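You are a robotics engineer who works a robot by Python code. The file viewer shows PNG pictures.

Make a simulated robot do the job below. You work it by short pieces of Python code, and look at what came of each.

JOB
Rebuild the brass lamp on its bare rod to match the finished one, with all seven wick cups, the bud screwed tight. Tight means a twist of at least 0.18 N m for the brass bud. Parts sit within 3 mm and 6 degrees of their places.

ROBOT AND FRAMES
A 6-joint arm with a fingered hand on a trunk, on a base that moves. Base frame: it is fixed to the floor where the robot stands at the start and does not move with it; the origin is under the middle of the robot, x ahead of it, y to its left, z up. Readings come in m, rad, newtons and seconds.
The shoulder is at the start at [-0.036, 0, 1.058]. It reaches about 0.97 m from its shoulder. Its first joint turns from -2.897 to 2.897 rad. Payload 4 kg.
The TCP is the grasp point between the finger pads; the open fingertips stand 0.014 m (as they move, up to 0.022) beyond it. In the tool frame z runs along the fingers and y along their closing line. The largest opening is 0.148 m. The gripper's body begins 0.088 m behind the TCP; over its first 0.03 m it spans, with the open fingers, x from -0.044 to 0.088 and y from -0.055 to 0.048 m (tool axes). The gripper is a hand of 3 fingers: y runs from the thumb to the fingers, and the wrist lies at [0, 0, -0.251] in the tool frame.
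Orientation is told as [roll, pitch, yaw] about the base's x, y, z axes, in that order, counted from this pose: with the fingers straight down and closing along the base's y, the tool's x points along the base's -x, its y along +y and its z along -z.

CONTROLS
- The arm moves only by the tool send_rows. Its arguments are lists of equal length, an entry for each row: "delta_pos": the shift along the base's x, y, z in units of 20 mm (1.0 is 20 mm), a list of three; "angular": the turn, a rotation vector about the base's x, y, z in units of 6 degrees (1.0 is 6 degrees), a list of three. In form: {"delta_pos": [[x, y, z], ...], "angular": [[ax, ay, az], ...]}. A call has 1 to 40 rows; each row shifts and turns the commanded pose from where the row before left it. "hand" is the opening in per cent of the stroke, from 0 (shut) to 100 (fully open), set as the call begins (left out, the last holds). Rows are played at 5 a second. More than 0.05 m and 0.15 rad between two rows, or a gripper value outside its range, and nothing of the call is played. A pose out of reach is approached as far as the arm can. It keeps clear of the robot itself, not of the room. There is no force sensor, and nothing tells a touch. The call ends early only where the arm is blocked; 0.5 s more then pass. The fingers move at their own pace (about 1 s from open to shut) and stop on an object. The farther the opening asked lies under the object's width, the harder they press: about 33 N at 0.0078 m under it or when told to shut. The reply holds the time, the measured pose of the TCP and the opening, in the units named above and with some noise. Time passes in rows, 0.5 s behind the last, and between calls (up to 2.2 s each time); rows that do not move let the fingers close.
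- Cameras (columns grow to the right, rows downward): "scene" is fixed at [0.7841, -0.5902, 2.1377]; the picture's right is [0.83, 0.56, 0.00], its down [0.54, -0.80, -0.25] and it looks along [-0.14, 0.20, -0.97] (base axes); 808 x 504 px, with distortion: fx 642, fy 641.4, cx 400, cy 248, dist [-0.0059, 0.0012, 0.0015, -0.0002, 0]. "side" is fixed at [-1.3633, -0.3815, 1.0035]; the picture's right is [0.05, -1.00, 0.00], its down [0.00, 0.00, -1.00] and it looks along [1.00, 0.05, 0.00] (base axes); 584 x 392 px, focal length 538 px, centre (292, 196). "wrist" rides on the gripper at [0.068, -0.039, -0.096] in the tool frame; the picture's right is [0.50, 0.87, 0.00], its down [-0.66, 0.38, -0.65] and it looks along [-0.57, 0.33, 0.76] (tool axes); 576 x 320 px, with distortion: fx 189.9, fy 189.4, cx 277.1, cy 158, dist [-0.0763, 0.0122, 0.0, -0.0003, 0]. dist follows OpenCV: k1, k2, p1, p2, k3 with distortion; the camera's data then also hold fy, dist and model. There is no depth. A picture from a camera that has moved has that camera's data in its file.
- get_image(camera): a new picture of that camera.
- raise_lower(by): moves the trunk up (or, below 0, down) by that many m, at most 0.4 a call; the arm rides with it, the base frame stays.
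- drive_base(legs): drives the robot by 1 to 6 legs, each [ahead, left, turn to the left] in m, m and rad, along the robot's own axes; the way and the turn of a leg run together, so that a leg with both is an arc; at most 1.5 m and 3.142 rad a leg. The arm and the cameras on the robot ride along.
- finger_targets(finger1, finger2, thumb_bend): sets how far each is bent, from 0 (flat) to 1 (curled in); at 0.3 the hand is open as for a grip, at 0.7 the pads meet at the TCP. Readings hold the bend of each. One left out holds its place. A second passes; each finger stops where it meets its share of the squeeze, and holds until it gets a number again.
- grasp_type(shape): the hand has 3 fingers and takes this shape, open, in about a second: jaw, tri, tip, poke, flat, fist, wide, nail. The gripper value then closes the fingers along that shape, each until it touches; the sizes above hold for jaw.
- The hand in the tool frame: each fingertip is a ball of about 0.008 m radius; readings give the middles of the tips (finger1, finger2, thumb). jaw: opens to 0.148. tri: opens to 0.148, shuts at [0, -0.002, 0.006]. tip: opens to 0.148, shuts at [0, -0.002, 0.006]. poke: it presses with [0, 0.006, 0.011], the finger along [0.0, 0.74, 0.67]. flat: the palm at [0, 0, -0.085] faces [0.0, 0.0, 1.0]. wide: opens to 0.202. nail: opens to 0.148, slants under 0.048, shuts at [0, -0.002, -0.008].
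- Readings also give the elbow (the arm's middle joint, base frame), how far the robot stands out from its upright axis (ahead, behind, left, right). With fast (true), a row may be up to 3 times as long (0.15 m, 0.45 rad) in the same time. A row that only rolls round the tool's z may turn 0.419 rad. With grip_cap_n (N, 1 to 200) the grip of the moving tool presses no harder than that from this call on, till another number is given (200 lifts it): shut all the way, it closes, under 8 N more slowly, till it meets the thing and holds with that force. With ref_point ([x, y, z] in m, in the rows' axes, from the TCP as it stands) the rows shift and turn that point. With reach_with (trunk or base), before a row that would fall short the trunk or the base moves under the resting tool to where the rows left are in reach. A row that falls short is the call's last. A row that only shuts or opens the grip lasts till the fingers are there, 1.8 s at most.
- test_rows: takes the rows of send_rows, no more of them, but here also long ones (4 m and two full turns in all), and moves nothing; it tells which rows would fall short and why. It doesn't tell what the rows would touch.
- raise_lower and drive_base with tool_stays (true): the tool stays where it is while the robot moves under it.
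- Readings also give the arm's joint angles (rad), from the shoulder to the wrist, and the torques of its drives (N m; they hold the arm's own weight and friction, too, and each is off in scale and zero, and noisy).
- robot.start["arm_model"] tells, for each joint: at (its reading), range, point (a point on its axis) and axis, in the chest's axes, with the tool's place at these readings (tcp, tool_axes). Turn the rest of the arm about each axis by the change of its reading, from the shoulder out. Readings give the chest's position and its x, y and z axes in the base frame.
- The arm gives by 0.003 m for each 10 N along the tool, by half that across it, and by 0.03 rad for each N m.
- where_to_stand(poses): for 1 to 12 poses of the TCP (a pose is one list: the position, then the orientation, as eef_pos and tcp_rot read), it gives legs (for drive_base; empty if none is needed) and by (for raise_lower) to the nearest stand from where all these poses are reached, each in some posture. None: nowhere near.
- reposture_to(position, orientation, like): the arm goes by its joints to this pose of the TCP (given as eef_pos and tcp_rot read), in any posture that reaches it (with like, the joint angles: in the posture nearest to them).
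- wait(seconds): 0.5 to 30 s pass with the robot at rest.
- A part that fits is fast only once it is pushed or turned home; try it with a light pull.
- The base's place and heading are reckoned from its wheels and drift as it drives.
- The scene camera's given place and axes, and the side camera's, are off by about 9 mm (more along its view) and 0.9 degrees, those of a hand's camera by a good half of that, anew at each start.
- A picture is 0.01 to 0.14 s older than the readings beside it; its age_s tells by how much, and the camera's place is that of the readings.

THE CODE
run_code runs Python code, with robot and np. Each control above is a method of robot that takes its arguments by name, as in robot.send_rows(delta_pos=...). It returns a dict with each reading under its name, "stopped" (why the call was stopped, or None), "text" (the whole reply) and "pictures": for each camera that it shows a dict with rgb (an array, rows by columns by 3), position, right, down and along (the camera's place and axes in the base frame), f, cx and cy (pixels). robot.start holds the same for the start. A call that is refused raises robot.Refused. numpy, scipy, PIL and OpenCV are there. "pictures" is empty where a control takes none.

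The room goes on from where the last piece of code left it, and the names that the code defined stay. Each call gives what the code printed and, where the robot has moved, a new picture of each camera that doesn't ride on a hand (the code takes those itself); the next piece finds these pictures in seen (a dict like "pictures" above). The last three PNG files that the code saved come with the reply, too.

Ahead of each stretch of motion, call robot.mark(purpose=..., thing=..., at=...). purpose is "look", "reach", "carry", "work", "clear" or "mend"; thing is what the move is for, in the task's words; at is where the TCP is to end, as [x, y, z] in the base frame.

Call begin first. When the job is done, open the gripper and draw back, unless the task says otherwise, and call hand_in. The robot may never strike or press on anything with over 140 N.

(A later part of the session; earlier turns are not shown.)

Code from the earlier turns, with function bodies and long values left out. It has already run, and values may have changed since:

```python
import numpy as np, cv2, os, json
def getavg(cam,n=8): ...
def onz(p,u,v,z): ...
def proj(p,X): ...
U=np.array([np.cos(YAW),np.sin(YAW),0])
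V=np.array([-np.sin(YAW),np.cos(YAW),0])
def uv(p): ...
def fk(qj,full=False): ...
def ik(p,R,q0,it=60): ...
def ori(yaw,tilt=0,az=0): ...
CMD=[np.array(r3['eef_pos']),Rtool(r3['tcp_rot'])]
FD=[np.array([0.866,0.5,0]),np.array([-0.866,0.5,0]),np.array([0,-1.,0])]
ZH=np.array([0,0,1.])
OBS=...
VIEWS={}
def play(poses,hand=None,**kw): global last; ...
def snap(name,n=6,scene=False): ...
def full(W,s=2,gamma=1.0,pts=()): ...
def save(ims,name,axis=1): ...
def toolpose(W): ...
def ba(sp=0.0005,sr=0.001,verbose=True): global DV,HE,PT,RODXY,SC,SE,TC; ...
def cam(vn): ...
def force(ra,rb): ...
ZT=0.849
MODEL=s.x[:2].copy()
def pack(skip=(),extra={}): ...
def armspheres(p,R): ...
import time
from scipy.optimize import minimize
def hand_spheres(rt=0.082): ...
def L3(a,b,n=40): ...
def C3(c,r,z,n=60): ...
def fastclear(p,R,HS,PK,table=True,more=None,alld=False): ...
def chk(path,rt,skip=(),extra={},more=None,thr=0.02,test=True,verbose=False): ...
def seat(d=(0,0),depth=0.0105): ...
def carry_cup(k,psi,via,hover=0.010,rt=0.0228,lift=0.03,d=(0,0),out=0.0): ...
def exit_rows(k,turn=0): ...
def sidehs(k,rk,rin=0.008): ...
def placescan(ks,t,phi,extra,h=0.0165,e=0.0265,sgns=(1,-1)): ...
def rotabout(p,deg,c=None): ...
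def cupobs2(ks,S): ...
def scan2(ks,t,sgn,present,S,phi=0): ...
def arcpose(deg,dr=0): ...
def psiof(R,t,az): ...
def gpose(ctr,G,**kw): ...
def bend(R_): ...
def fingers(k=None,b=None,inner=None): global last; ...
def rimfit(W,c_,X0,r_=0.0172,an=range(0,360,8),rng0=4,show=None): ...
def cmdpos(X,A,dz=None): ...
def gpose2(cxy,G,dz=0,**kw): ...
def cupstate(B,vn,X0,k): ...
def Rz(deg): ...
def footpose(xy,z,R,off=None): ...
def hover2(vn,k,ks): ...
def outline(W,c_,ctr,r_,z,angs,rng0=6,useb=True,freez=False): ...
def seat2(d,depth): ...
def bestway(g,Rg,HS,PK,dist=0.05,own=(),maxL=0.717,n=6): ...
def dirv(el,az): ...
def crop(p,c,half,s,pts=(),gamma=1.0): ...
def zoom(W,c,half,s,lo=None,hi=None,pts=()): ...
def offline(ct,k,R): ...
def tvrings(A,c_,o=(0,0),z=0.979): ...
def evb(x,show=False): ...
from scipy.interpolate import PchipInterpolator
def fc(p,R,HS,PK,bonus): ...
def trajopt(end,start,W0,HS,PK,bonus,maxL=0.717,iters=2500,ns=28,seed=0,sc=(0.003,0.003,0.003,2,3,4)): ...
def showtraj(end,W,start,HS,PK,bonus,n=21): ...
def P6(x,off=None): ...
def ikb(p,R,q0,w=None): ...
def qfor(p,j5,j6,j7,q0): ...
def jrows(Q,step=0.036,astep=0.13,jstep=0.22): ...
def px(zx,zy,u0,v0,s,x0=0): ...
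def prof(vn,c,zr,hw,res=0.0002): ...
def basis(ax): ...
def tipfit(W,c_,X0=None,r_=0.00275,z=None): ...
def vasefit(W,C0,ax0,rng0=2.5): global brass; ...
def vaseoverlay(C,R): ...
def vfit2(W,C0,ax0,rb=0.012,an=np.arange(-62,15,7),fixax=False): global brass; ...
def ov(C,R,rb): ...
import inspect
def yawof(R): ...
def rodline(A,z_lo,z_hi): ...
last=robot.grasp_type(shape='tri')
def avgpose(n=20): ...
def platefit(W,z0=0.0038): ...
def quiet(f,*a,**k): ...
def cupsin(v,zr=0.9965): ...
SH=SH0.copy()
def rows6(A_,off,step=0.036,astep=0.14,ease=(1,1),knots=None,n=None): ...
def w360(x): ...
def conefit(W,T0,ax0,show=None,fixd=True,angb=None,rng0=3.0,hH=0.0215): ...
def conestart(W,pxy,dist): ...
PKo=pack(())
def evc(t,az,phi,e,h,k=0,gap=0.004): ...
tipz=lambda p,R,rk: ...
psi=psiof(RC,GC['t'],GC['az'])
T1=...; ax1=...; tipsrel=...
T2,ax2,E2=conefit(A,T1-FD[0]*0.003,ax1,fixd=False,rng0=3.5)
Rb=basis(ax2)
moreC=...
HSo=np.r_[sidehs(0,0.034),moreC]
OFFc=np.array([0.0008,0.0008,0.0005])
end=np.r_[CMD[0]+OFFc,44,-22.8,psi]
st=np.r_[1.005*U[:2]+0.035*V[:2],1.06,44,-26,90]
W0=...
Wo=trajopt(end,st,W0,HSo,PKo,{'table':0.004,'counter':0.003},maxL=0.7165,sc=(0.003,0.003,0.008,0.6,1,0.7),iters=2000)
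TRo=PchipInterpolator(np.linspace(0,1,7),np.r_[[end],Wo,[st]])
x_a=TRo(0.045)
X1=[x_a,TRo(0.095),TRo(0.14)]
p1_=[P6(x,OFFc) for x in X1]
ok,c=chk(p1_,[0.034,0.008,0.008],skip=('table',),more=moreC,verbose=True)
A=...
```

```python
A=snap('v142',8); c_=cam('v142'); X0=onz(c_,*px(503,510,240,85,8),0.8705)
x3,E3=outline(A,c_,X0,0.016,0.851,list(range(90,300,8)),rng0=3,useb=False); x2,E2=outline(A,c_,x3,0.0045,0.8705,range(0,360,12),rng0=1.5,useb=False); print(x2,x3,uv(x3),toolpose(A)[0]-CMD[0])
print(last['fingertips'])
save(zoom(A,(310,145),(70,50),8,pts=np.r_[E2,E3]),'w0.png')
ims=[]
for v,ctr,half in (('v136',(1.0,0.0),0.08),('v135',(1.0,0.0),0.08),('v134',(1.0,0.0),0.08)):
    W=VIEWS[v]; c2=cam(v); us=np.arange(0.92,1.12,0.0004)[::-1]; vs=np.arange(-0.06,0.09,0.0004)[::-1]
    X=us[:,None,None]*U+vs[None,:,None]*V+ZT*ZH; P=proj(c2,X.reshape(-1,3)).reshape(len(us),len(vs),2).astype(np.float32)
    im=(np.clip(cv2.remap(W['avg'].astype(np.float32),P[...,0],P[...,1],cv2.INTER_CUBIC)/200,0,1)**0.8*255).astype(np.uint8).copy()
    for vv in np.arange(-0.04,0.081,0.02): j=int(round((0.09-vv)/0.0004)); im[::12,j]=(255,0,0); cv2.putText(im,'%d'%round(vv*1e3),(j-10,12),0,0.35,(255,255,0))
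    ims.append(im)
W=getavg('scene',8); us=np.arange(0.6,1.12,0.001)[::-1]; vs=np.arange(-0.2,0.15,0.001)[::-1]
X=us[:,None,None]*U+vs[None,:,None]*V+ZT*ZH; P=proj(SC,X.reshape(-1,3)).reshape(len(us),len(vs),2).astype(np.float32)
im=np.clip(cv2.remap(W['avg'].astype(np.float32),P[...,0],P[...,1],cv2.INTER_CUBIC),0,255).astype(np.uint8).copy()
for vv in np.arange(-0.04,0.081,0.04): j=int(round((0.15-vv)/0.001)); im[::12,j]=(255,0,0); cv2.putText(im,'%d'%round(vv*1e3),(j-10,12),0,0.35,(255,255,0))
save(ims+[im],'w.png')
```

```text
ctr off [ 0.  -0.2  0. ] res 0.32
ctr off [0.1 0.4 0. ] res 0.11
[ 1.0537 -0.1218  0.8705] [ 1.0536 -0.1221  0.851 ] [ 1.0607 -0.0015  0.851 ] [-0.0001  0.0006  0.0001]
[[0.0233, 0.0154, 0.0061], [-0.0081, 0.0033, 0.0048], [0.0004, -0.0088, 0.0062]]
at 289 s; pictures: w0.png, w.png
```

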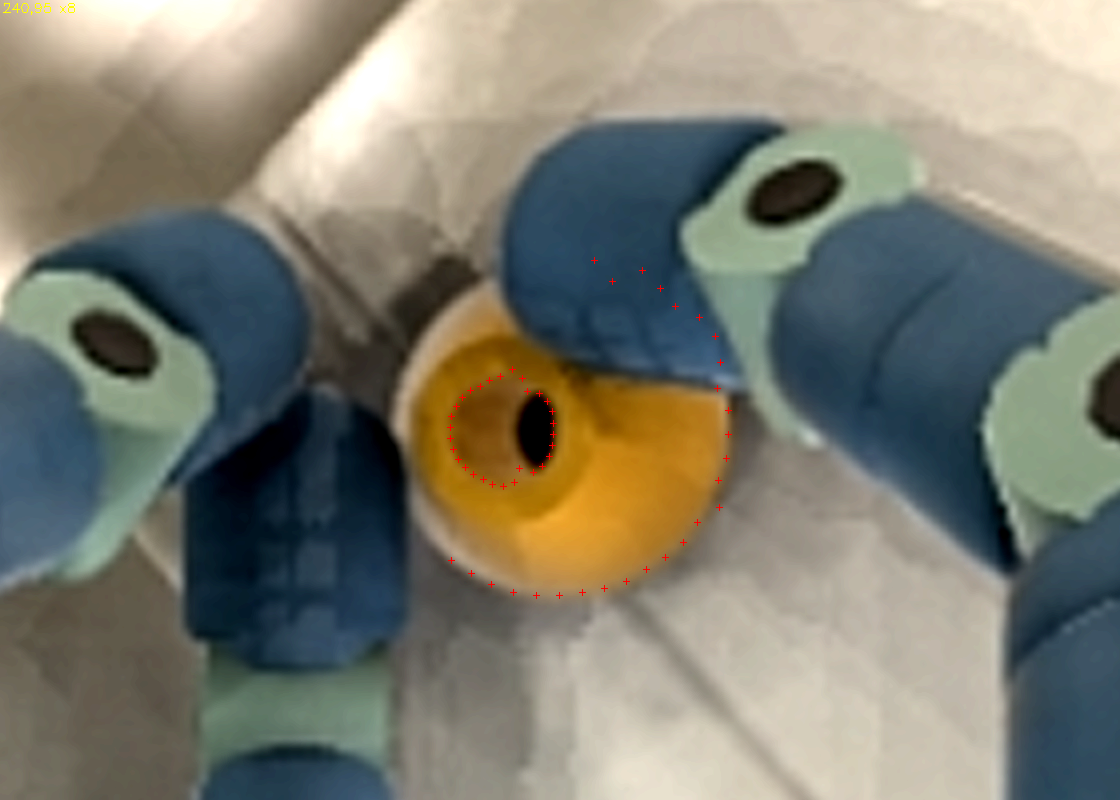

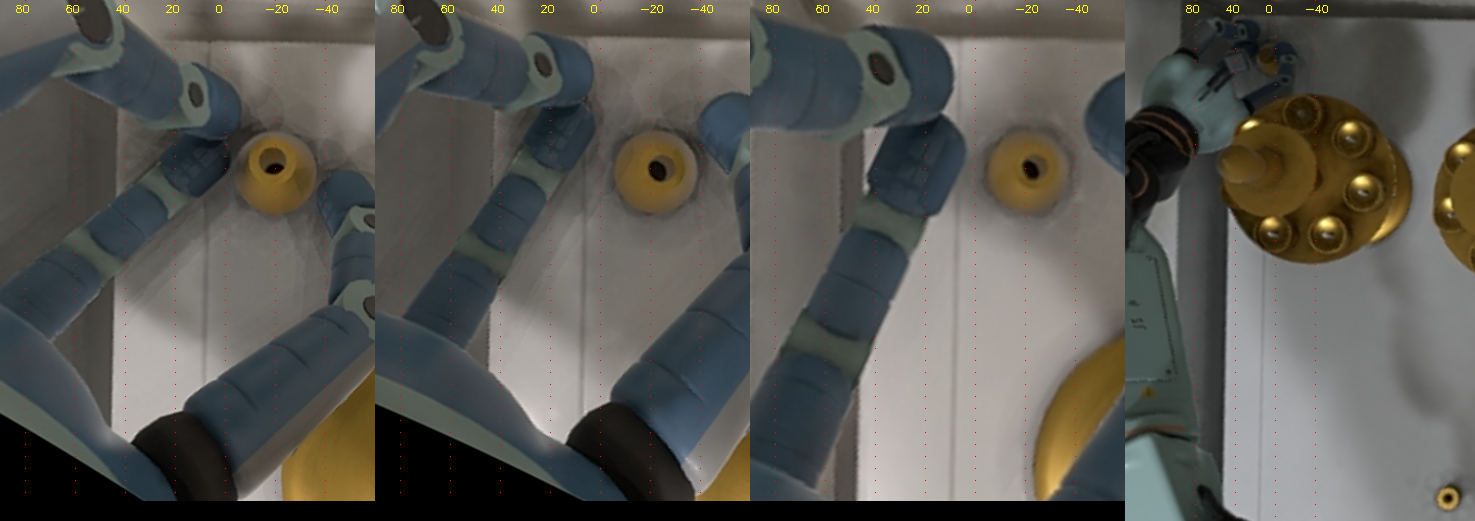

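```python
S0=robot.start['pictures']['scene']
S=getavg('scene',8)
pts=np.r_[proj(SC,L3((0.6,0.10,0.97),(1.0,0.10,0.97),21)),proj(SC,L3((0.6,0.10,0.9),(1.0,0.10,0.9),21))]
SS=[W['scene'] for W in VIEWS.values() if 'scene' in W]; print(len(SS))
W0_={'avg':S0['rgb'].astype(np.float32),'rgb':S0['rgb']}
save(zoom(W0_,(610,150),(100,80),5,pts=pts),'w.png')
for q_ in ((541,118),(645,195)):
    print([np.round(uv(onz(SC,*q_,z)),3) for z in (0.9,0.97)])
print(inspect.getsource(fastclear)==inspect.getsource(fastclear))
ims=[]
for v in ('v113','v120','v126'):
    c2=cam(v); ims.append(full(VIEWS[v],1,0.8,pts=np.r_[proj(c2,L3((0.6,0.10,0.97),(1.0,0.10,0.97),21)),proj(c2,C3(MODEL,0.059,0.855,40))]))
save(ims,'w0.png')
```

```text
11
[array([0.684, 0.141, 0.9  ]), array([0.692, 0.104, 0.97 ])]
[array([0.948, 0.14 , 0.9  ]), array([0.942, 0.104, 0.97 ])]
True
at 289 s; pictures: w.png, w0.png
```

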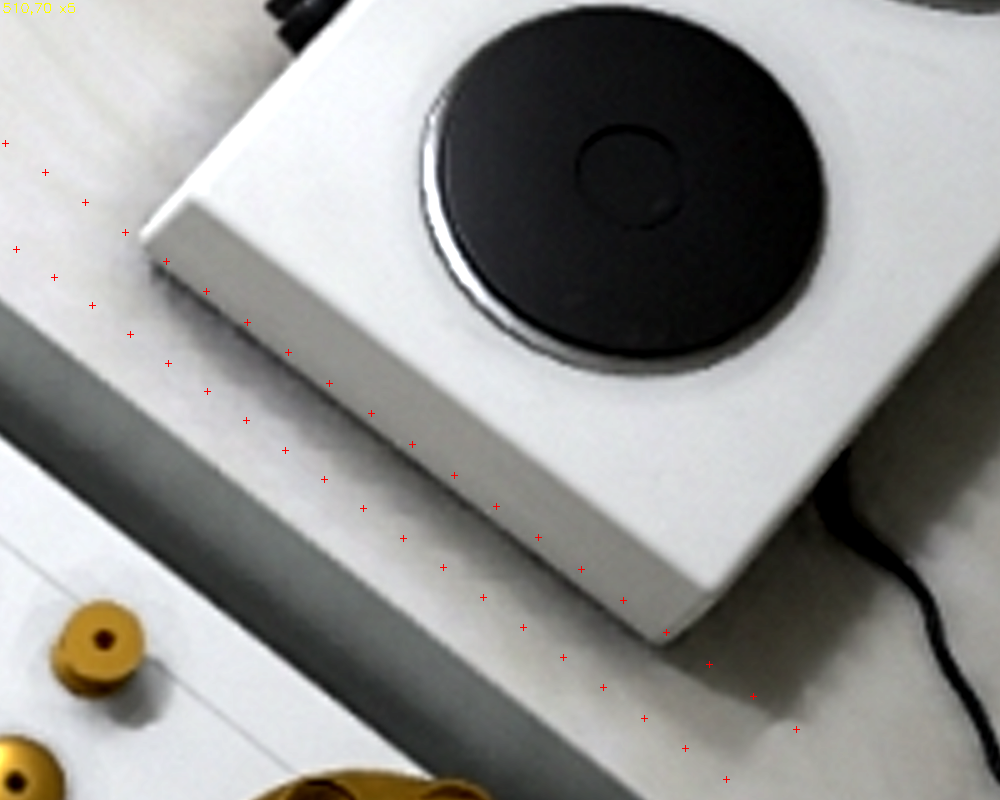

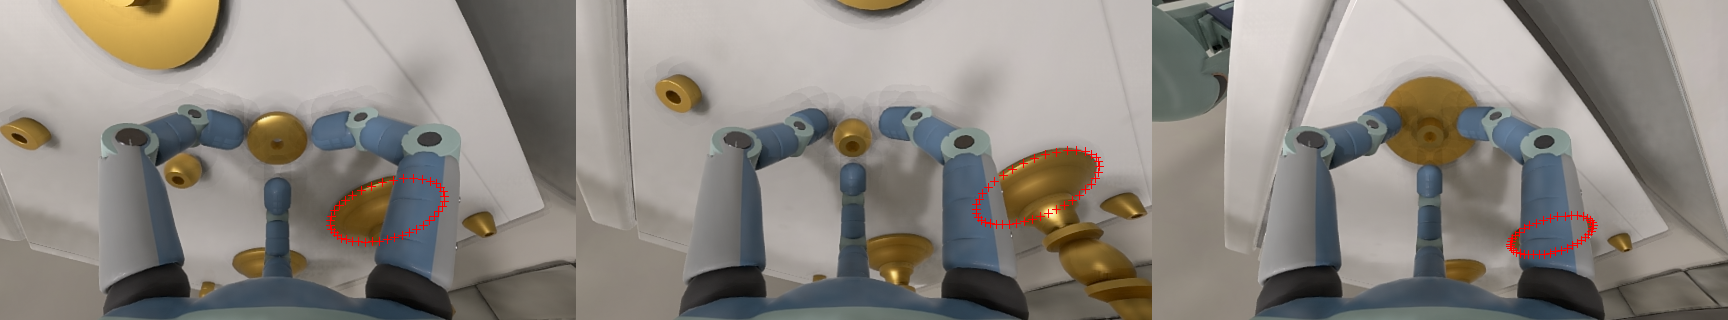

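```python
for q_ in ((547.5,108.6),(651.2,187.5),(538.2,117.8),(642.3,198)):
    print(q_,[np.round(uv(onz(SC,*q_,z)),3).tolist() for z in (0.905,0.915,0.95,0.96,0.97)])
cand=[]
for vn,W in VIEWS.items():
    try: c2=cam(vn)
    except Exception: continue
    P3=np.array(L3((0.69,0.13,0.96),(0.94,0.13,0.96),6)); dpt=(P3-c2['position'])@c2['along']; P=proj(c2,P3); nn=((P3-c2['position'])@c2['along'])/np.linalg.norm(P3-c2['position'],axis=1)
    k=((P[:,0]>5)&(P[:,0]<571)&(P[:,1]>5)&(P[:,1]<315)&(nn>0.45)).sum()
    if k>=3: cand.append((vn,int(k)))
print(cand)
ims=[]
for vn,_ in cand[:3]+cand[-3:]:
    c2=cam(vn); ims.append(full(VIEWS[vn],1,0.8,pts=np.r_[proj(c2,L3((0.69,0.133,0.955),(0.94,0.133,0.955),14)),proj(c2,L3((0.69,0.069,0.9),(0.94,0.069,0.9),14))]))
save([np.concatenate(ims[:3],1),np.concatenate(ims[3:],1)],'w0.png',axis=0)
Sd=getavg('side',8); save(zoom(Sd,(235,215),(50,35),10),'w.png')
```

```text
(547.5, 108.6) [[0.682, 0.164, 0.905], [0.683, 0.159, 0.915], [0.688, 0.14, 0.95], [0.689, 0.134, 0.96], [0.69, 0.129, 0.97]]
(651.2, 187.5) [[0.948, 0.159, 0.905], [0.947, 0.154, 0.915], [0.944, 0.135, 0.95], [0.943, 0.13, 0.96], [0.942, 0.125, 0.97]]
(538.2, 117.8) [[0.679, 0.135, 0.905], [0.681, 0.13, 0.915], [0.685, 0.112, 0.95], [0.686, 0.106, 0.96], [0.688, 0.101, 0.97]]
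(642.3, 198) [[0.947, 0.129, 0.905], [0.946, 0.124, 0.915], [0.943, 0.106, 0.95], [0.942, 0.101, 0.96], [0.941, 0.096, 0.97]]
[('v0', 6), ('v1', 6), ('v3', 6), ('v4', 3), ('v7', 6), ('v68', 6), ('v69', 6), ('v70', 6), ('v71', 4), ('v78', 3), ('v79', 3), ('v80', 3)]
at 289 s; pictures: w0.png, w.png
```

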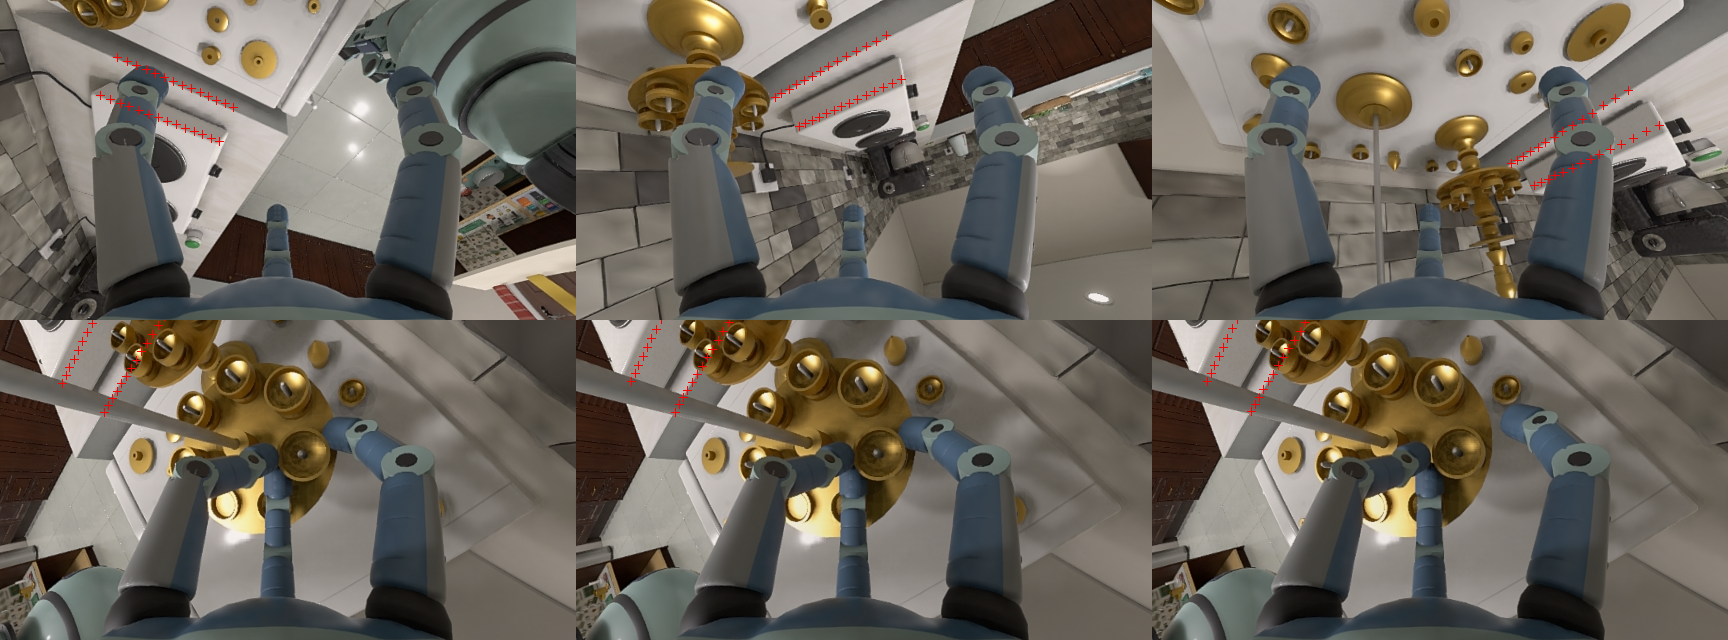

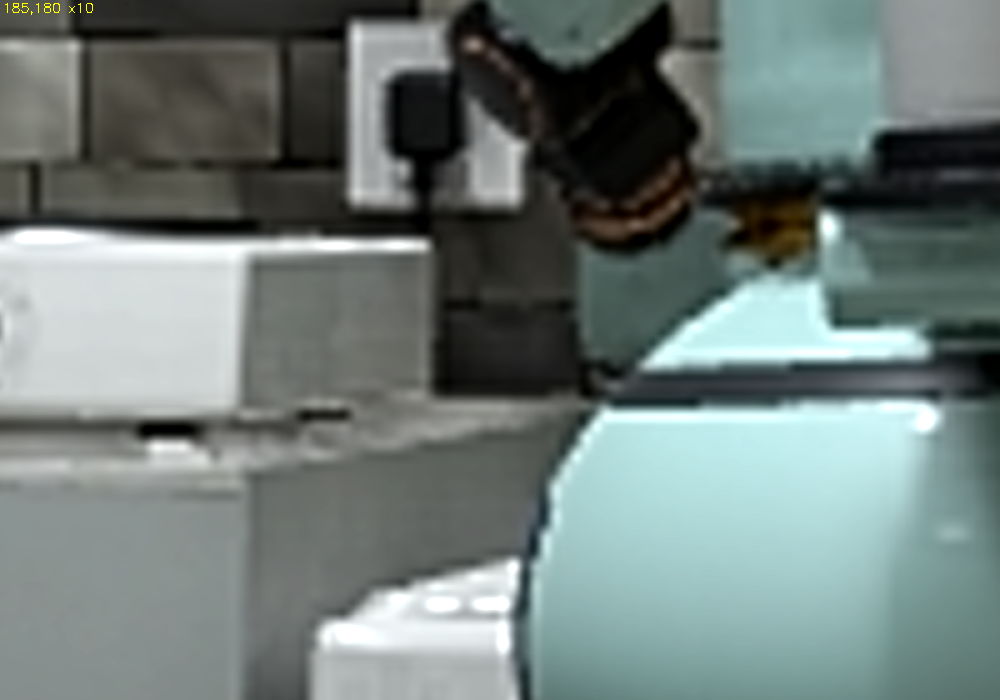

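```python
def fastclear(p,R,HS,PK,table=True,more=None,alld=False):
    AS,L=armspheres(p,R); X=np.r_[p+HS[:,:3]@R.T,AS[:,:3]]; rad=np.r_[HS[:,3],AS[:,3]]
    if more is not None: X=np.r_[X,p+more[:,:3]@R.T]; rad=np.r_[rad,more[:,3]]
    names,O=PK; a=np.hypot(X[:,0,None]-O[:,0],X[:,1,None]-O[:,1])-O[:,2]; b=np.maximum(O[:,3]-X[:,2,None],X[:,2,None]-O[:,4])
    D=(np.hypot(np.maximum(a,0),np.maximum(b,0))+np.minimum(np.maximum(a,b),0)-rad[:,None]).min(0)
    uu=X@U; vv=X@V
    def box(*ds): ds=np.array(ds); return (np.linalg.norm(np.maximum(ds,0),axis=0)+np.minimum(ds.max(0),0)-rad).min()
    D=np.r_[D,(1.116-uu-rad).min(),box(0.069-vv,X[:,2]-0.902),box(0.121-vv,X[:,2]-0.978,np.maximum(0.672-uu,uu-0.955))]
    nm=names+['wall','counter','stove']; i=np.argmin(D); tb=(X[:,2]-ZT-rad).min()
    if alld: return dict(zip(nm+['table'],np.r_[D,tb])),L
    return D[i],nm[i],L,tb
PKo=pack(())
def conesdf(X,c):
    rho=np.hypot(X[:,0]-c[0],X[:,1]-c[1]); h=X[:,2]-ZT
    P=np.array([[0,0.0215],[0.0078,0.0215],[0.016,0.0025],[0.016,0]]); d=np.full(len(X),9.)
    for a,b in zip(P[:-1],P[1:]):
        s=np.clip(((rho-a[0])*(b[0]-a[0])+(h-a[1])*(b[1]-a[1]))/((b-a)@(b-a)),0,1); d=np.minimum(d,np.hypot(rho-a[0]-s*(b[0]-a[0]),h-a[1]-s*(b[1]-a[1])))
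    ins=(h<0.0215)&(rho<np.interp(h,[0.0025,0.0215],[0.016,0.0078])); return np.where(ins,-d,d)
HSC={}
def hs1(Rk,k=0,rin=0.008):
    key=(round(Rk,4),k,rin)
    if key not in HSC: HSC[key]=hand_spheres([key[0] if i==k else rin for i in range(3)])
    return HSC[key]
def ev1(cu,cv,t,az,psi,Rk,k=0):
    R=ori(psi,t,az); c=cu*U+cv*V; p=c+(ZT+0.0281)*ZH-R@np.r_[FD[k][:2]*Rk,0.006]; HS=hs1(Rk,k)
    cc,L=fastclear(p,R,HS,PKo,alld=True); X=p+HS[:,:3]@R.T; d=conesdf(X,c)-HS[:,3]; d[[11*k+9,11*k+10]]=9; cc['cone']=d.min()+0.006; cc['table']+=0.004
    return cc,L,p,R
for Rk in (0.03,0.045,0.06):
  x=np.array([43,-23,85.])
  for cu in (1.06,1.04,1.02,1.0,0.98,0.96,0.93,0.9,0.87):
    def f(x):
        cc,L,p,R=ev1(cu,0.0 if cu>1.05 else 0.008,*x,Rk); return (-min(min(cc.values()),0.015)+5*max(0,L-0.715))*1e3+1e-4*((x-x_)**2).sum()
    x_=x.copy(); x=minimize(f,x,method='Nelder-Mead',options=dict(initial_simplex=np.r_[[x],x+np.diag([-4,5,8.])],maxfev=200,xatol=0.2,fatol=0.03)).x
    cc,L,p,R=ev1(cu,0.0 if cu>1.05 else 0.008,*x,Rk); print(Rk,cu,np.round(x,1),round(L,3),{k_:round(float(v)*1e3,1) for k_,v in cc.items() if v<0.014})
```

```text
0.03 1.06 [ 50.6 -12.2 118.8] 0.677 {'mtray': 7.5, 'counter': 7.5, 'table': 7.8}
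0.03 1.04 [ 58.3  -2.5 121.7] 0.634 {'mtray': 4.7, 'm1': 4.6, 'm2': 12.5, 'counter': 4.6, 'table': 6.9}
0.03 1.02 [ 55.6  -3.8 121.3] 0.622 {'mtray': 4.1, 'mwick': 12.7, 'm1': 4.0, 'm2': 13.1, 'counter': 3.9, 'table': 8.1}
0.03 1.0 [ 55.2  -2.9 121.4] 0.603 {'mtray': 4.6, 'mwick': 4.7, 'm1': 5.6, 'm2': 5.6, 'counter': 4.5, 'table': 8.8}
0.03 0.98 [ 49.9  -4.4 121.1] 0.597 {'mtray': 6.3, 'mwick': 6.2, 'm1': 13.4, 'm2': 3.7, 'counter': 3.7, 'table': 11.0}
0.03 0.96 [ 42.4  -3.4 121.1] 0.594 {'mtray': 4.2, 'mwick': 5.6, 'm2': 4.1, 'counter': 4.1}
0.03 0.93 [ 40.5  -3.8 122.9] 0.572 {'mwick': 10.3, 'm2': 2.8, 'counter': 2.8}
0.03 0.9 [ 59.9   8.9 124.8] 0.495 {'mtray': 13.3, 'm3': 11.7, 'counter': 11.6, 'table': 11.7}
0.03 0.87 [ 59.4  15.3 126.3] 0.465 {}
0.045 1.06 [ 37.1   7.4 121.9] 0.692 {'mtray': 2.0, 'mdisc': 1.9, 'mwick': 9.8, 'm1': 6.9, 'm2': 9.1, 'counter': 1.8}
0.045 1.04 [ 26.5  26.4 122.5] 0.715 {'mtray': -0.0, 'mdisc': -0.2, 'mtop': 1.9, 'm1': 5.2, 'counter': -0.3}
0.045 1.02 [ 23.4  27.3 121.1] 0.709 {'mtray': -1.5, 'mdisc': 7.1, 'mtop': 7.7, 'm1': 1.9, 'm2': 12.3, 'counter': -1.5}
0.045 1.0 [ 20.1  26.8 119.4] 0.705 {'mtray': -3.1, 'mwick': 11.5, 'm1': 3.9, 'm2': 9.2, 'counter': -3.1}
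0.045 0.98 [ 17.2  26.  118.1] 0.698 {'mtray': -4.5, 'mwick': 10.3, 'm1': 11.1, 'm2': 6.0, 'counter': -4.5}
0.045 0.96 [ 15.2  25.9 117.6] 0.688 {'mtray': -5.3, 'mwick': 10.7, 'm2': 0.4, 'counter': -5.3}
0.045 0.93 [ 28.6  22.1 122.6] 0.601 {'mtray': -0.8, 'mwick': -0.9, 'm1': 5.5, 'm2': 3.7, 'counter': -0.9}
0.045 0.9 [ 48.2  31.8 143.5] 0.507 {'mtray': 11.2, 'mwick': 4.6, 'm2': 9.8, 'm3': 4.5, 'counter': 4.5}
0.045 0.87 [ 63.7  41.3 152.6] 0.472 {}
0.06 1.06 [46.4 -4.2 63.2] 0.702 {'mtray': 8.0, 'm0': 11.5, 'wall': 8.0, 'counter': 8.0}
0.06 1.04 [35.7 11.5 64.5] 0.715 {'mtray': 12.0, 'mdisc': 7.4, 'mtop': 10.6, 'counter': 7.4}
0.06 1.02 [31.4 16.6 65.9] 0.714 {'mtray': 5.4, 'mdisc': 9.4, 'mtop': 5.5, 'm0': 6.9, 'm1': 8.9, 'counter': 5.4}
0.06 1.0 [26.9 17.2 66.9] 0.714 {'mtray': 1.3, 'mwick': 8.0, 'mtop': 12.8, 'm0': 1.3, 'm1': 8.7, 'counter': 1.3}
0.06 0.98 [26.2 22.6 74.2] 0.695 {'mtray': -1.8, 'mdisc': 12.1, 'mwick': -1.7, 'mtop': 11.1, 'm0': -1.8, 'm1': 1.3, 'm2': 8.3, 'counter': -1.8}
0.06 0.96 [20.6 37.4 76. ] 0.708 {'mtray': -4.4, 'mdisc': 9.8, 'mwick': -3.1, 'mtop': 3.2, 'm0': -2.4, 'm1': -1.2, 'm2': 3.8, 'counter': -4.4}
0.06 0.93 [16.  53.2 65.6] 0.715 {'mstem': 11.1, 'mtray': -13.0, 'mdisc': 5.2, 'mwick': -13.0, 'mtop': -1.9, 'm0': -11.8, 'm1': -11.0, 'm2': -4.5, 'counter': -1.5}
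0.06 0.9 [19.8 52.4 72.4] 0.669 {'mstem': -11.9, 'mtray': -12.2, 'mdisc': 3.7, 'mwick': -13.8, 'mtop': 0.6, 'm0': 10.9, 'm1': -5.0, 'm2': -13.7, 'counter': -2.1}
0.06 0.87 [24.2 49.9 75.2] 0.621 {'mstem': -12.0, 'mtray': -12.3, 'mwick': -13.7, 'm2': -3.5, 'm3': -3.8, 'counter': 1.9}
at 289 s; pictures: none, as the robot has not moved
```

```python
from scipy.optimize import differential_evolution
MK=[k for k in OBS if k[0]=='m']; MO=np.array([[OBS[k][0]@U[:2],OBS[k][0]@V[:2],*OBS[k][1:]] for k in MK])
def sweep(X,rad,du):
    "clearances when the spheres slide by du toward the robot"
    uu=X@U; vv=X@V; zz=X[:,2]
    iu=np.maximum(np.maximum(MO[:,0]-uu[:,None],(uu[:,None]-du)-MO[:,0]),0)
    a=np.hypot(iu,vv[:,None]-MO[:,1])-MO[:,2]; b=np.maximum(MO[:,3]-zz[:,None],zz[:,None]-MO[:,4])
    D=(np.hypot(np.maximum(a,0),np.maximum(b,0))+np.minimum(np.maximum(a,b),0)-rad[:,None]).min(0)
    def box(*ds): ds=np.array(ds); return (np.linalg.norm(np.maximum(ds,0),axis=0)+np.minimum(ds.max(0),0)-rad).min()
    return dict(zip(MK+['wall','counter','stove','table'],np.r_[D,(1.116-uu-rad).min(),box(0.069-vv,zz-0.902),box(0.121-vv,zz-0.978),(zz-ZT-rad).min()]))
RS=np.linspace(0.008,0.07,32); HT=np.array([hand_spheres([r_]*3) for r_ in RS])
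def hsx(rs):
    H=HT[0].copy()
    for k,r_ in enumerate(rs):
        f=(r_-RS[0])/(RS[1]-RS[0]); i=int(min(f,len(RS)-2)); H[11*k:11*k+11]=HT[i,11*k:11*k+11]*(1-(f-i))+HT[i+1,11*k:11*k+11]*(f-i)
    return H
def s1(x,k,full_=False):
    t,az,psi,Rk,cv=x; Rk/=1e3; cv/=1e3; R=ori(psi,t,az); c=1.06*U+cv*V; p=c+(ZT+0.0281)*ZH-R@np.r_[FD[k][:2]*Rk,0.006]
    HS=hsx([Rk if i==k else 0.008 for i in range(3)]); X=p+HS[:,:3]@R.T; cc=sweep(X,HS[:,3],0.23); d=conesdf(X,c)-HS[:,3]; d[[11*k+9,11*k+10]]=9
    L=np.linalg.norm(p-R[:,2]*0.251-SH); tb=cc.pop('table'); sc=-min(cc.values())+3*(max(0,L-0.715)+max(0,0.002-d.min())+max(0,0.003-tb))
    return (sc*1e3,cc,L,tb,d.min()) if full_ else sc*1e3
t0=time.time()
for k in (0,2,1):
    r_=differential_evolution(s1,[(15,85),(-50,30),(30,200),(8,65),(-1,20)],args=(k,),popsize=14,maxiter=70,seed=1,polish=False,tol=1e-3)
    sc,cc,L,tb,dm=s1(r_.x,k,True); print(k,np.round(r_.x,1),round(sc,1),round(L,3),round(tb*1e3,1),round(dm*1e3,1),{k_:round(float(v)*1e3,1) for k_,v in cc.items() if v<0.016},round(time.time()-t0))
```

```text
0 [ 45.6 -28.  119.6  19.6  -0.2] -6.7 0.715 3.0 2.1 {'mtray': 6.8, 'm2': 14.6, 'counter': 6.7} 1
2 [ 75.1 -21.2 198.6  29.   17.2] -5.9 0.662 12.9 4.0 {'mstem': 15.1, 'mtray': 5.9, 'mbase2': 5.9, 'm2': 15.9, 'counter': 6.0, 'stove': 6.0} 3
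1 [ 62.9 -15.7 160.1  64.6  19.7] -15.1 0.691 19.8 8.1 {'mtray': 15.1, 'wall': 15.1, 'stove': 15.1} 4
at 289 s; pictures: none, as the robot has not moved
```

```python
def s2(x,pair,full_=False):
    t,az,psi=x[:3]; RA,RB,cv,du,dv,h=np.array(x[3:])/1e3; R=ori(psi,t,az); c=1.06*U+cv*V; p=c+du*U+dv*V+(ZT+h)*ZH
    rs=[0.008]*3; rs[pair[0]]=RA; rs[pair[1]]=RB; HS=hsx(rs); X=p+HS[:,:3]@R.T; cc=sweep(X,HS[:,3],0.23); d=conesdf(X,c)-HS[:,3]
    pen=max(0,-d.min()); angs=[]; hs=[]
    for k in pair:
        i=11*k+6+np.argmin(d[11*k+6:11*k+11]); pen+=abs(d[i]); w=X[i]-c; angs.append(np.degrees(np.arctan2(w@V,w@U))); hs.append(X[i,2]-ZT); pen+=max(0,hs[-1]-0.019)
    lo,hi=min(angs),max(angs); pen+=2e-4*(max(0,lo+20)+max(0,20-hi)+max(0,hi-lo-125)+max(0,hi-78)+max(0,-78-lo))
    L=np.linalg.norm(p-R[:,2]*0.251-SH); tb=cc.pop('table'); sc=-min(cc.values())+3*(max(0,L-0.715)+pen+max(0,0.001-tb))
    return (sc*1e3,cc,L,tb,pen,angs,hs) if full_ else sc*1e3
t0=time.time()
for pair,pr in (((0,1),(20,130)),((1,2),(120,240)),((0,2),(-110,0))):
  for seed in (1,2):
    r_=differential_evolution(s2,[(15,85),(-60,30),pr,(8,65),(8,65),(-1,20),(-15,45),(-20,50),(8,55)],args=(pair,),popsize=10,maxiter=170,seed=seed,polish=False,tol=1e-3,mutation=(0.4,0.9),recombination=0.9)
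    sc,cc,L,tb,pen,angs,hs=s2(r_.x,pair,True); print(pair,np.round(r_.x,1),round(sc,1),round(L,3),'tb',round(tb*1e3,1),'pen',round(pen*1e3,1),np.round(angs),np.round(hs,4),{k_:round(float(v)*1e3,1) for k_,v in cc.items() if v<0.016},round(time.time()-t0))
    if time.time()-t0>45: break
```

```text
(0, 1) [ 63.6 -17.7  68.2  11.5  11.8  17.   16.5  -5.   24.2] 5.0 0.687 tb 3.6 pen 0.0 [-71.  44.] [0.0148 0.0169] {'mstem': -5.0, 'mtray': -5.0, 'mbase': -3.3, 'mbase2': 13.8, 'm0': 9.5, 'm1': 4.0, 'm2': 4.3, 'm3': 4.0, 'counter': -5.0, 'stove': 11.8} 1
(0, 1) [ 67.4 -19.1  68.4  12.6  23.3  13.4   7.9  -5.4  27.4] 4.8 0.679 tb 5.1 pen 0.0 [-64.  48.] [0.019  0.0153] {'mstem': -4.8, 'mtray': -4.8, 'mbase': -4.8, 'mbase2': 9.9, 'm0': 12.4, 'm1': 4.2, 'm2': 4.5, 'm3': 4.2, 'counter': -4.8, 'stove': 8.5} 4
(1, 2) [ 57.9 -18.1 199.6  13.4  13.6  10.3  13.8   0.1  26.2] -1.2 0.688 tb 5.3 pen 0.0 [-43.  65.] [0.019  0.0157] {'mtray': 1.2, 'mbase': 1.2, 'mbase2': 7.3, 'm2': 11.2, 'counter': 1.2, 'stove': 1.2} 6
(1, 2) [ 58.4 -15.8 202.3  13.7  13.3  11.2  13.7   1.   26.3] -1.3 0.684 tb 5.1 pen 0.0 [-41.  67.] [0.019  0.0157] {'mtray': 1.3, 'mbase': 1.3, 'mbase2': 6.8, 'm2': 9.9, 'counter': 1.3, 'stove': 1.3} 9
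(0, 2) [ 51.5 -16.7 -27.    8.   18.3  10.8  17.9   7.4  21.3] -1.8 0.701 tb 1.0 pen 0.0 [ 61. -64.] [0.012 0.019] {'mtray': 1.8, 'mbase': 3.5, 'mbase2': 11.0, 'm2': 9.8, 'counter': 1.8} 12
(0, 2) [ 50.8 -15.  -16.5   8.   21.9  10.8  14.   11.5  22.9] -4.3 0.697 tb 1.0 pen 0.0 [ 76. -37.] [0.0125 0.019 ] {'mtray': 4.3, 'mbase': 8.2, 'mbase2': 14.5, 'm2': 12.4, 'counter': 4.3} 15
at 289 s; pictures: none, as the robot has not moved
```

```python
OFFc=np.array([0.0009,0.0011,0.0002]); CONE=np.array([1.0537,-0.1226])+OFFc[:2]; print(uv(np.r_[CONE,0]))
for cvf in (0.0,2.0,4.0):
    r_=differential_evolution(lambda x:s1(np.r_[x,cvf],0),[(30,70),(-45,0),(90,135),(12,40)],popsize=15,maxiter=80,seed=2,polish=False,tol=1e-4)
    sc,cc,L,tb,dm=s1(np.r_[r_.x,cvf],0,True); print(cvf,np.round(r_.x,1),round(sc,1),round(L,3),round(tb*1e3,1),round(dm*1e3,1),{k_:round(float(v)*1e3,1) for k_,v in cc.items() if v<0.016})
for x in ([45.6,-28,119.6,19.6,0],[46,-27,117,20,0],[47,-26,115,20,0],[47,-25,112,20,1],[48,-25,118,21,1]):
    sc,cc,L,tb,dm=s1(np.array(x,float),0,True); print(x,round(L,3),round(tb*1e3,1),round(dm*1e3,1),{k_:round(float(v)*1e3,1) for k_,v in cc.items() if v<0.016})
    R=ori(x[2],x[0],x[1]); p=np.r_[CONE,ZT+0.0281]-R@np.r_[FD[0][:2]*x[3]/1e3,0.006]; print('   q',np.round(ik(p,R,last['joint angles'])[0],2))
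print(last['bend'])
```

```text
[ 1.0616 -0.0007  0.    ]
0.0 [ 45.5 -28.  119.6  19.5] -6.8 0.715 3.1 2.0 {'mtray': 6.8, 'm2': 14.5, 'counter': 6.8}
2.0 [ 45.7 -26.5 119.6  19.1] -6.5 0.712 3.5 2.0 {'mtray': 6.5, 'm2': 14.5, 'counter': 6.5}
4.0 [ 46.3 -24.5 119.9  18.8] -6.2 0.707 3.6 2.0 {'mtray': 6.2, 'm2': 14.3, 'counter': 6.2}
[45.6, -28, 119.6, 19.6, 0] 0.715 3.0 2.1 {'mtray': 6.9, 'm2': 14.7, 'counter': 6.6}
   q [ 1.07  1.46  0.    0.5  -0.8   0.73 -2.8 ]
[46, -27, 117, 20, 0] 0.713 3.6 3.0 {'mtray': 6.5, 'm2': 13.6, 'counter': 5.5}
   q [ 1.07  1.44  0.    0.54 -0.83  0.7  -2.72]
[47, -26, 115, 20, 0] 0.709 3.8 3.5 {'mtray': 6.3, 'm2': 10.5, 'counter': 4.6}
   q [ 1.07  1.42  0.    0.6  -0.88  0.67 -2.63]
[47, -25, 112, 20, 1] 0.708 5.0 4.3 {'mtray': 6.3, 'mwick': 15.1, 'm2': 6.7, 'counter': 2.6}
   q [ 1.07  1.41  0.    0.62 -0.89  0.64 -2.56]
[48, -25, 118, 21, 1] 0.706 2.4 3.6 {'mtray': 7.9, 'm2': 14.3, 'counter': 4.0}
   q [ 1.07  1.4   0.    0.65 -0.94  0.63 -2.6 ]
[0.59, 0.69, 0.7]
at 289 s; pictures: none, as the robot has not moved
```

```python
DG=dict(t=45.8,az=-26.8,psi=119.6,Rk=0.0193); RD=ori(DG['psi'],DG['t'],DG['az']); tipD=np.r_[FD[0][:2]*DG['Rk'],0.006]
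pH=np.r_[CONE,ZT+0.0281+0.007]-RD@tipD; hov=np.r_[pH,DG['t'],DG['az'],DG['psi']]; cur=np.r_[CMD[0]+OFFc,X1[-1][3:]]; print(cur,hov)
ex={'cone':(CONE.copy(),0.009,0.8485,0.8705),'conew':(CONE.copy(),0.016,0.8485,0.853),'conem':(CONE.copy(),0.012,0.8485,0.862)}
HSh=hsx([0.028,0.008,0.008]); PKh=pack((),ex)
W0=[cur+(hov-cur)*s for s in (0.25,0.55,0.82)]
W0[0][:3]=cur[:3]+[0,0,0.007]; W0[1][2]=hov[2]+0.001; W0[2][2]=hov[2]+0.001
Wh=trajopt(cur,hov,W0,HSh,PKh,{'cone':0.006,'conem':0.006,'conew':0.006,'table':0.005},maxL=0.7168,sc=(0.002,0.002,0.003,0.7,1,2),iters=1500)
showtraj(cur,Wh,hov,HSh,PKh,{},n=13)
```

```text
[  1.0653  -0.1123   0.8811  43.4294 -23.1489  91.6819] [  1.0532  -0.1014   0.8821  45.8    -26.8    119.6   ]
its 1499 score (np.float64(6.951392322812487), np.float64(8.141474738257989))
[ 1.0653 -0.1123  0.8811] [ 43.4 -23.1  91.7] 0.7165 {'mtray': 7.4, 'cone': 0.8, 'conem': 3.7, 'counter': 6.9}
[ 1.0671 -0.1114  0.8885] [ 44.1 -23.4  98.5] 0.7168 {'cone': 5.1}
[ 1.0681 -0.1107  0.8943] [ 44.7 -23.7 104.2] 0.7165 {}
[ 1.0684 -0.1103  0.8975] [ 45.1 -23.8 108. ] 0.716 {}
[ 1.0676 -0.1101  0.899 ] [ 45.4 -23.9 110.4] 0.7145 {}
[ 1.0657 -0.1101  0.9   ] [ 45.6 -23.9 112.1] 0.7123 {}
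[ 1.0637 -0.1099  0.9004] [ 45.8 -24.  113.5] 0.7102 {}
[ 1.0619 -0.1088  0.8997] [ 45.9 -24.2 114.6] 0.7092 {}
[ 1.06   -0.1068  0.8982] [ 46.  -24.6 115.5] 0.7089 {}
[ 1.0582 -0.1049  0.8961] [ 46.  -25.1 116.5] 0.709 {}
[ 1.0565 -0.1036  0.8929] [ 46.  -25.6 117.5] 0.7093 {'cone': 8.1}
[ 1.0548 -0.1024  0.8881] [ 45.9 -26.1 118.5] 0.7102 {'cone': 5.5}
[ 1.0532 -0.1014  0.8821] [ 45.8 -26.8 119.6] 0.7115 {'cone': 4.1, 'conem': 5.7}
at 289 s; pictures: none, as the robot has not moved
```

```python
TRh=PchipInterpolator(np.linspace(0,1,5),np.r_[[cur],Wh,[hov]])
ph,XH=rows6([TRh(s) for s in np.linspace(0,1,13)],OFFc,step=0.009,astep=0.1,ease=(0,1),knots=np.linspace(0,1,13))
ok,c=chk(ph,[0.028,0.008,0.008],skip=('table',),extra=ex)
if ok:
    robot.mark(purpose='mend',thing='cone',at=[float(x) for x in ph[-1][0]])
    r0=last; r=play(ph); print(force(r0,r),r['fingertips'],r['joint angles'])
    A0=snap('v143',8); c_=cam('v143')
    x3,E3=outline(A0,c_,CONE,0.016,0.851,list(range(0,360,8)),rng0=3,useb=False); x2,E2=outline(A0,c_,x3,0.0045,0.8705,range(0,360,12),rng0=1.5,useb=False); print(toolpose(A0)[0]-CMD[0])
    fingers(0,0.638,None)
    A=snap('v144',8); c_=cam('v144')
    tips=np.array(last['fingertips'])
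    save([zoom(A0,(300,140),(50,50),7,pts=np.r_[E2,E3]),zoom(A,(300,140),(50,50),7,pts=proj(TC,tips))],'w0.png')
```

```text
rows 8 clear {'mtray': (8.1, 0), 'm1': (14.3, 0), 'cone': (1.5, 0), 'conew': (11.8, 7), 'conem': (5.0, 0), 'wall': (19.4, 2), 'counter': (6.6, 0)} L 0.7169 j7 [-2.75 -2.49] j6min 0.65 dq 0.08
every row is in reach
t 290.4 pos [1.053, -0.1032, 0.8796] err mm [ 0.7 -0.7 -2.3] rad [-0.003  0.001  0.003] w 0.0165 stopped None {"joints allow a turn about the tool's z of": [5.76, -0.175]}
[ 2.7  0.2 -2.1] [[0.0218, 0.0153, 0.0063], [-0.0081, 0.0039, 0.0066], [0.0004, -0.0088, 0.0062]] [1.073, 1.415, 0.0, 0.583, -0.831, 0.691, -2.765]
ctr off [-0.6  0.1  0. ] res 0.4
ctr off [-0.   0.1  0. ] res 0.27
[ 0.0009  0.0004 -0.0005]
t 291.3 bend [0.63, 0.69, 0.7] tips [[0.0175, 0.011, 0.0064], [-0.0081, 0.0039, 0.0066], [0.0004, -0.0088, 0.0062]] stopped None
at 291 s; pictures: scene, side, w0.png
```

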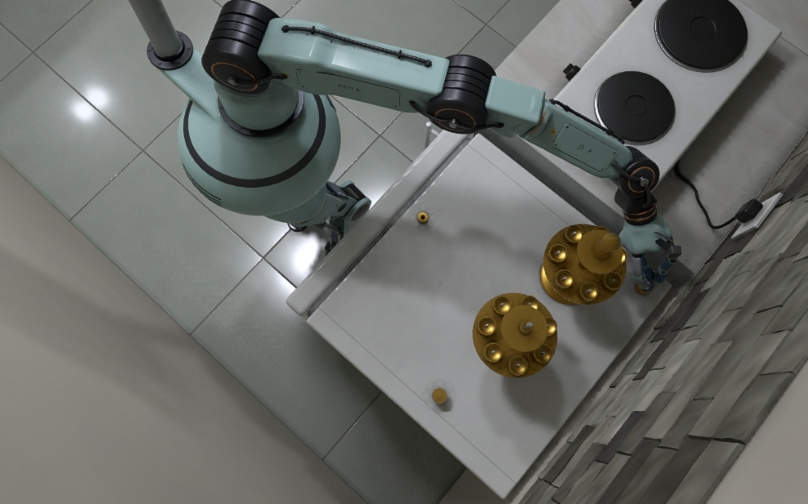

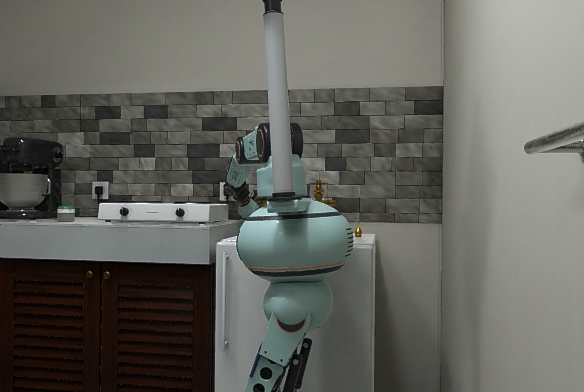

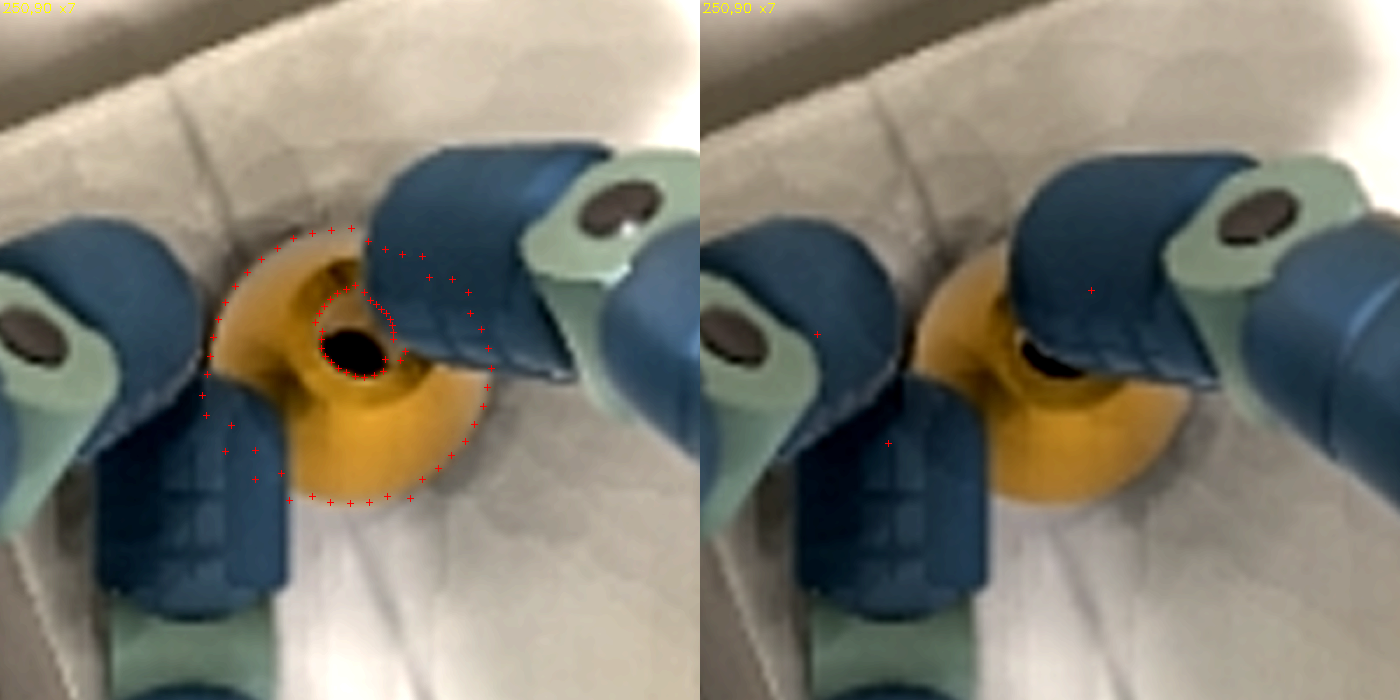

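```python
def conebase(vn,X0,an=None):
    W=VIEWS[vn]; c_=cam(vn); pt,Rt_=toolpose(W)
    if an is None:
        an=np.arange(0,360,6.); P=proj(c_,[np.r_[X0[0]+0.016*np.cos(a),X0[1]+0.016*np.sin(a),0.851] for a in np.radians(an)]); c2=proj(c_,np.r_[X0[:2],0.851])[0]
        ia=np.degrees(np.arctan2(-(P-c2)[:,1],(P-c2)[:,0]))%360; an=an[((ia>115)&(ia<172))|((ia>248)&(ia<335))]
    x,E=outline(W,c_,X0,0.016,0.851,list(an),rng0=3,useb=False); return x,E,pt,Rt_
x3,E3,pt,Rt_=conebase('v144',CONE)
tip=pt+Rt_@np.r_[FD[0][:2]*0.0198,0.0063]; print('tip-cone',np.round((tip-np.r_[x3[:2],ZT])*1e3,1),'tool-cmd',pt-CMD[0])
vis_=onz(cam('v144'),*px(1105,262,250,90,7,700),tip[2]); print('visual',np.round((vis_-np.r_[x3[:2],ZT])*1e3,1))
save(zoom(A,(300,140),(50,50),9,pts=np.r_[E3,proj(cam('v144'),C3(tip,0.008,tip[2],24)),proj(cam('v144'),C3(x3,0.0045,0.8705,12))]),'w0.png')
```

```text
ctr off [-0.1  1.3  0. ] res 0.05
tip-cone [ 1.1 -1.2 34.7] tool-cmd [ 0.0017  0.0018 -0.0002]
visual [ 2.1 -4.5 34.7]
at 291 s; pictures: w0.png
```

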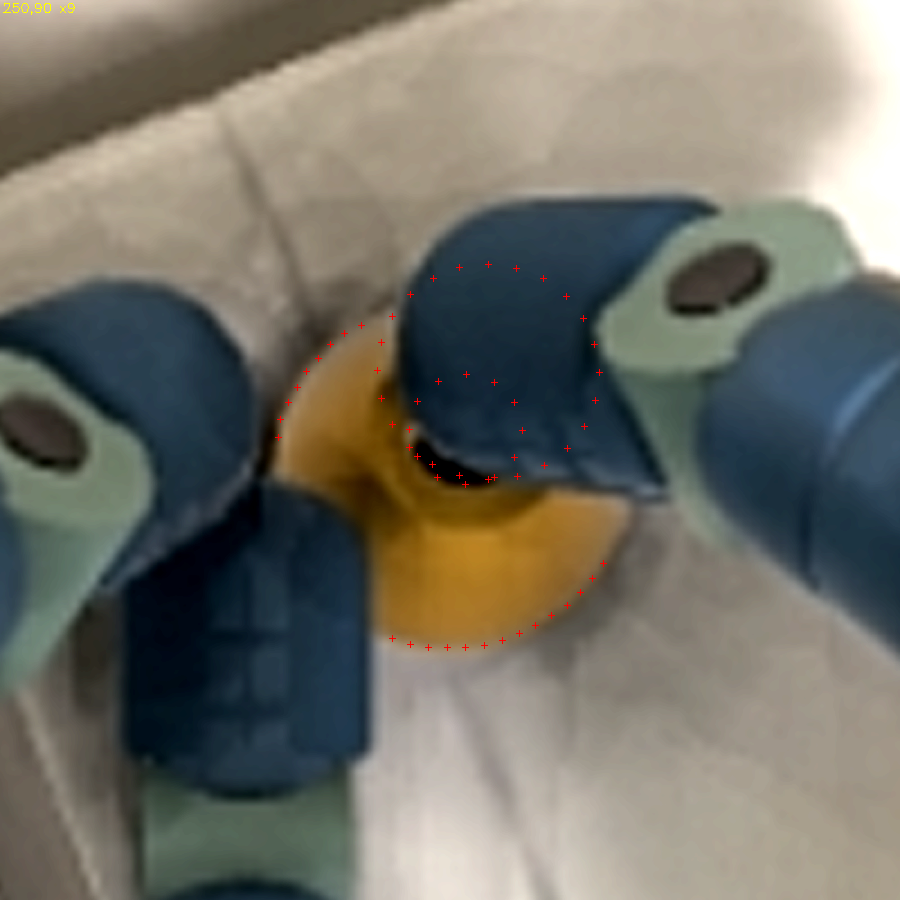

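```python
r0=last; p0=CMD[0]+[-0.0013,0.0016,0]
r=play([(p0-[0,0,z],RD) for z in (0.004,0.007,0.009)]); print(force(r0,r),r['fingertips'],fk(r['joint angles'])[0]-CMD[0])
A=snap('v145',8); x4,E3,pt,Rt_=conebase('v145',x3)
tips=np.array(last['fingertips']); print('tips-cone',np.round((pt+tips@Rt_.T-np.r_[x4[:2],ZT])*1e3,1),'tool-cmd',pt-CMD[0])
save(zoom(A,(300,140),(50,50),9,pts=np.r_[E3,proj(cam('v145'),C3(x4,0.0078,0.8705,16))]),'w0.png')
```

```text
t 292.4 pos [1.0528, -0.0995, 0.8739] err mm [1.8 1.4 1. ] rad [-0.005 -0.001  0.001] w 0.0114 stopped None {"joints allow a turn about the tool's z of": [5.76, -0.175]}
[-0.9 -0.1  2.9] [[0.0194, 0.0094, 0.0054], [-0.0081, 0.0039, 0.0066], [0.0004, -0.0088, 0.0062]] [0.0011 0.0005 0.0014]
ctr off [ 2.2 -1.6  0. ] res 0.09
tips-cone [[-1.3  0.7 29. ]
 [-4.  24.2 13.8]
 [ 7.1 25.2 24.3]] tool-cmd [0.0023 0.0016 0.0009]
at 292 s; pictures: scene, side, w0.png
```

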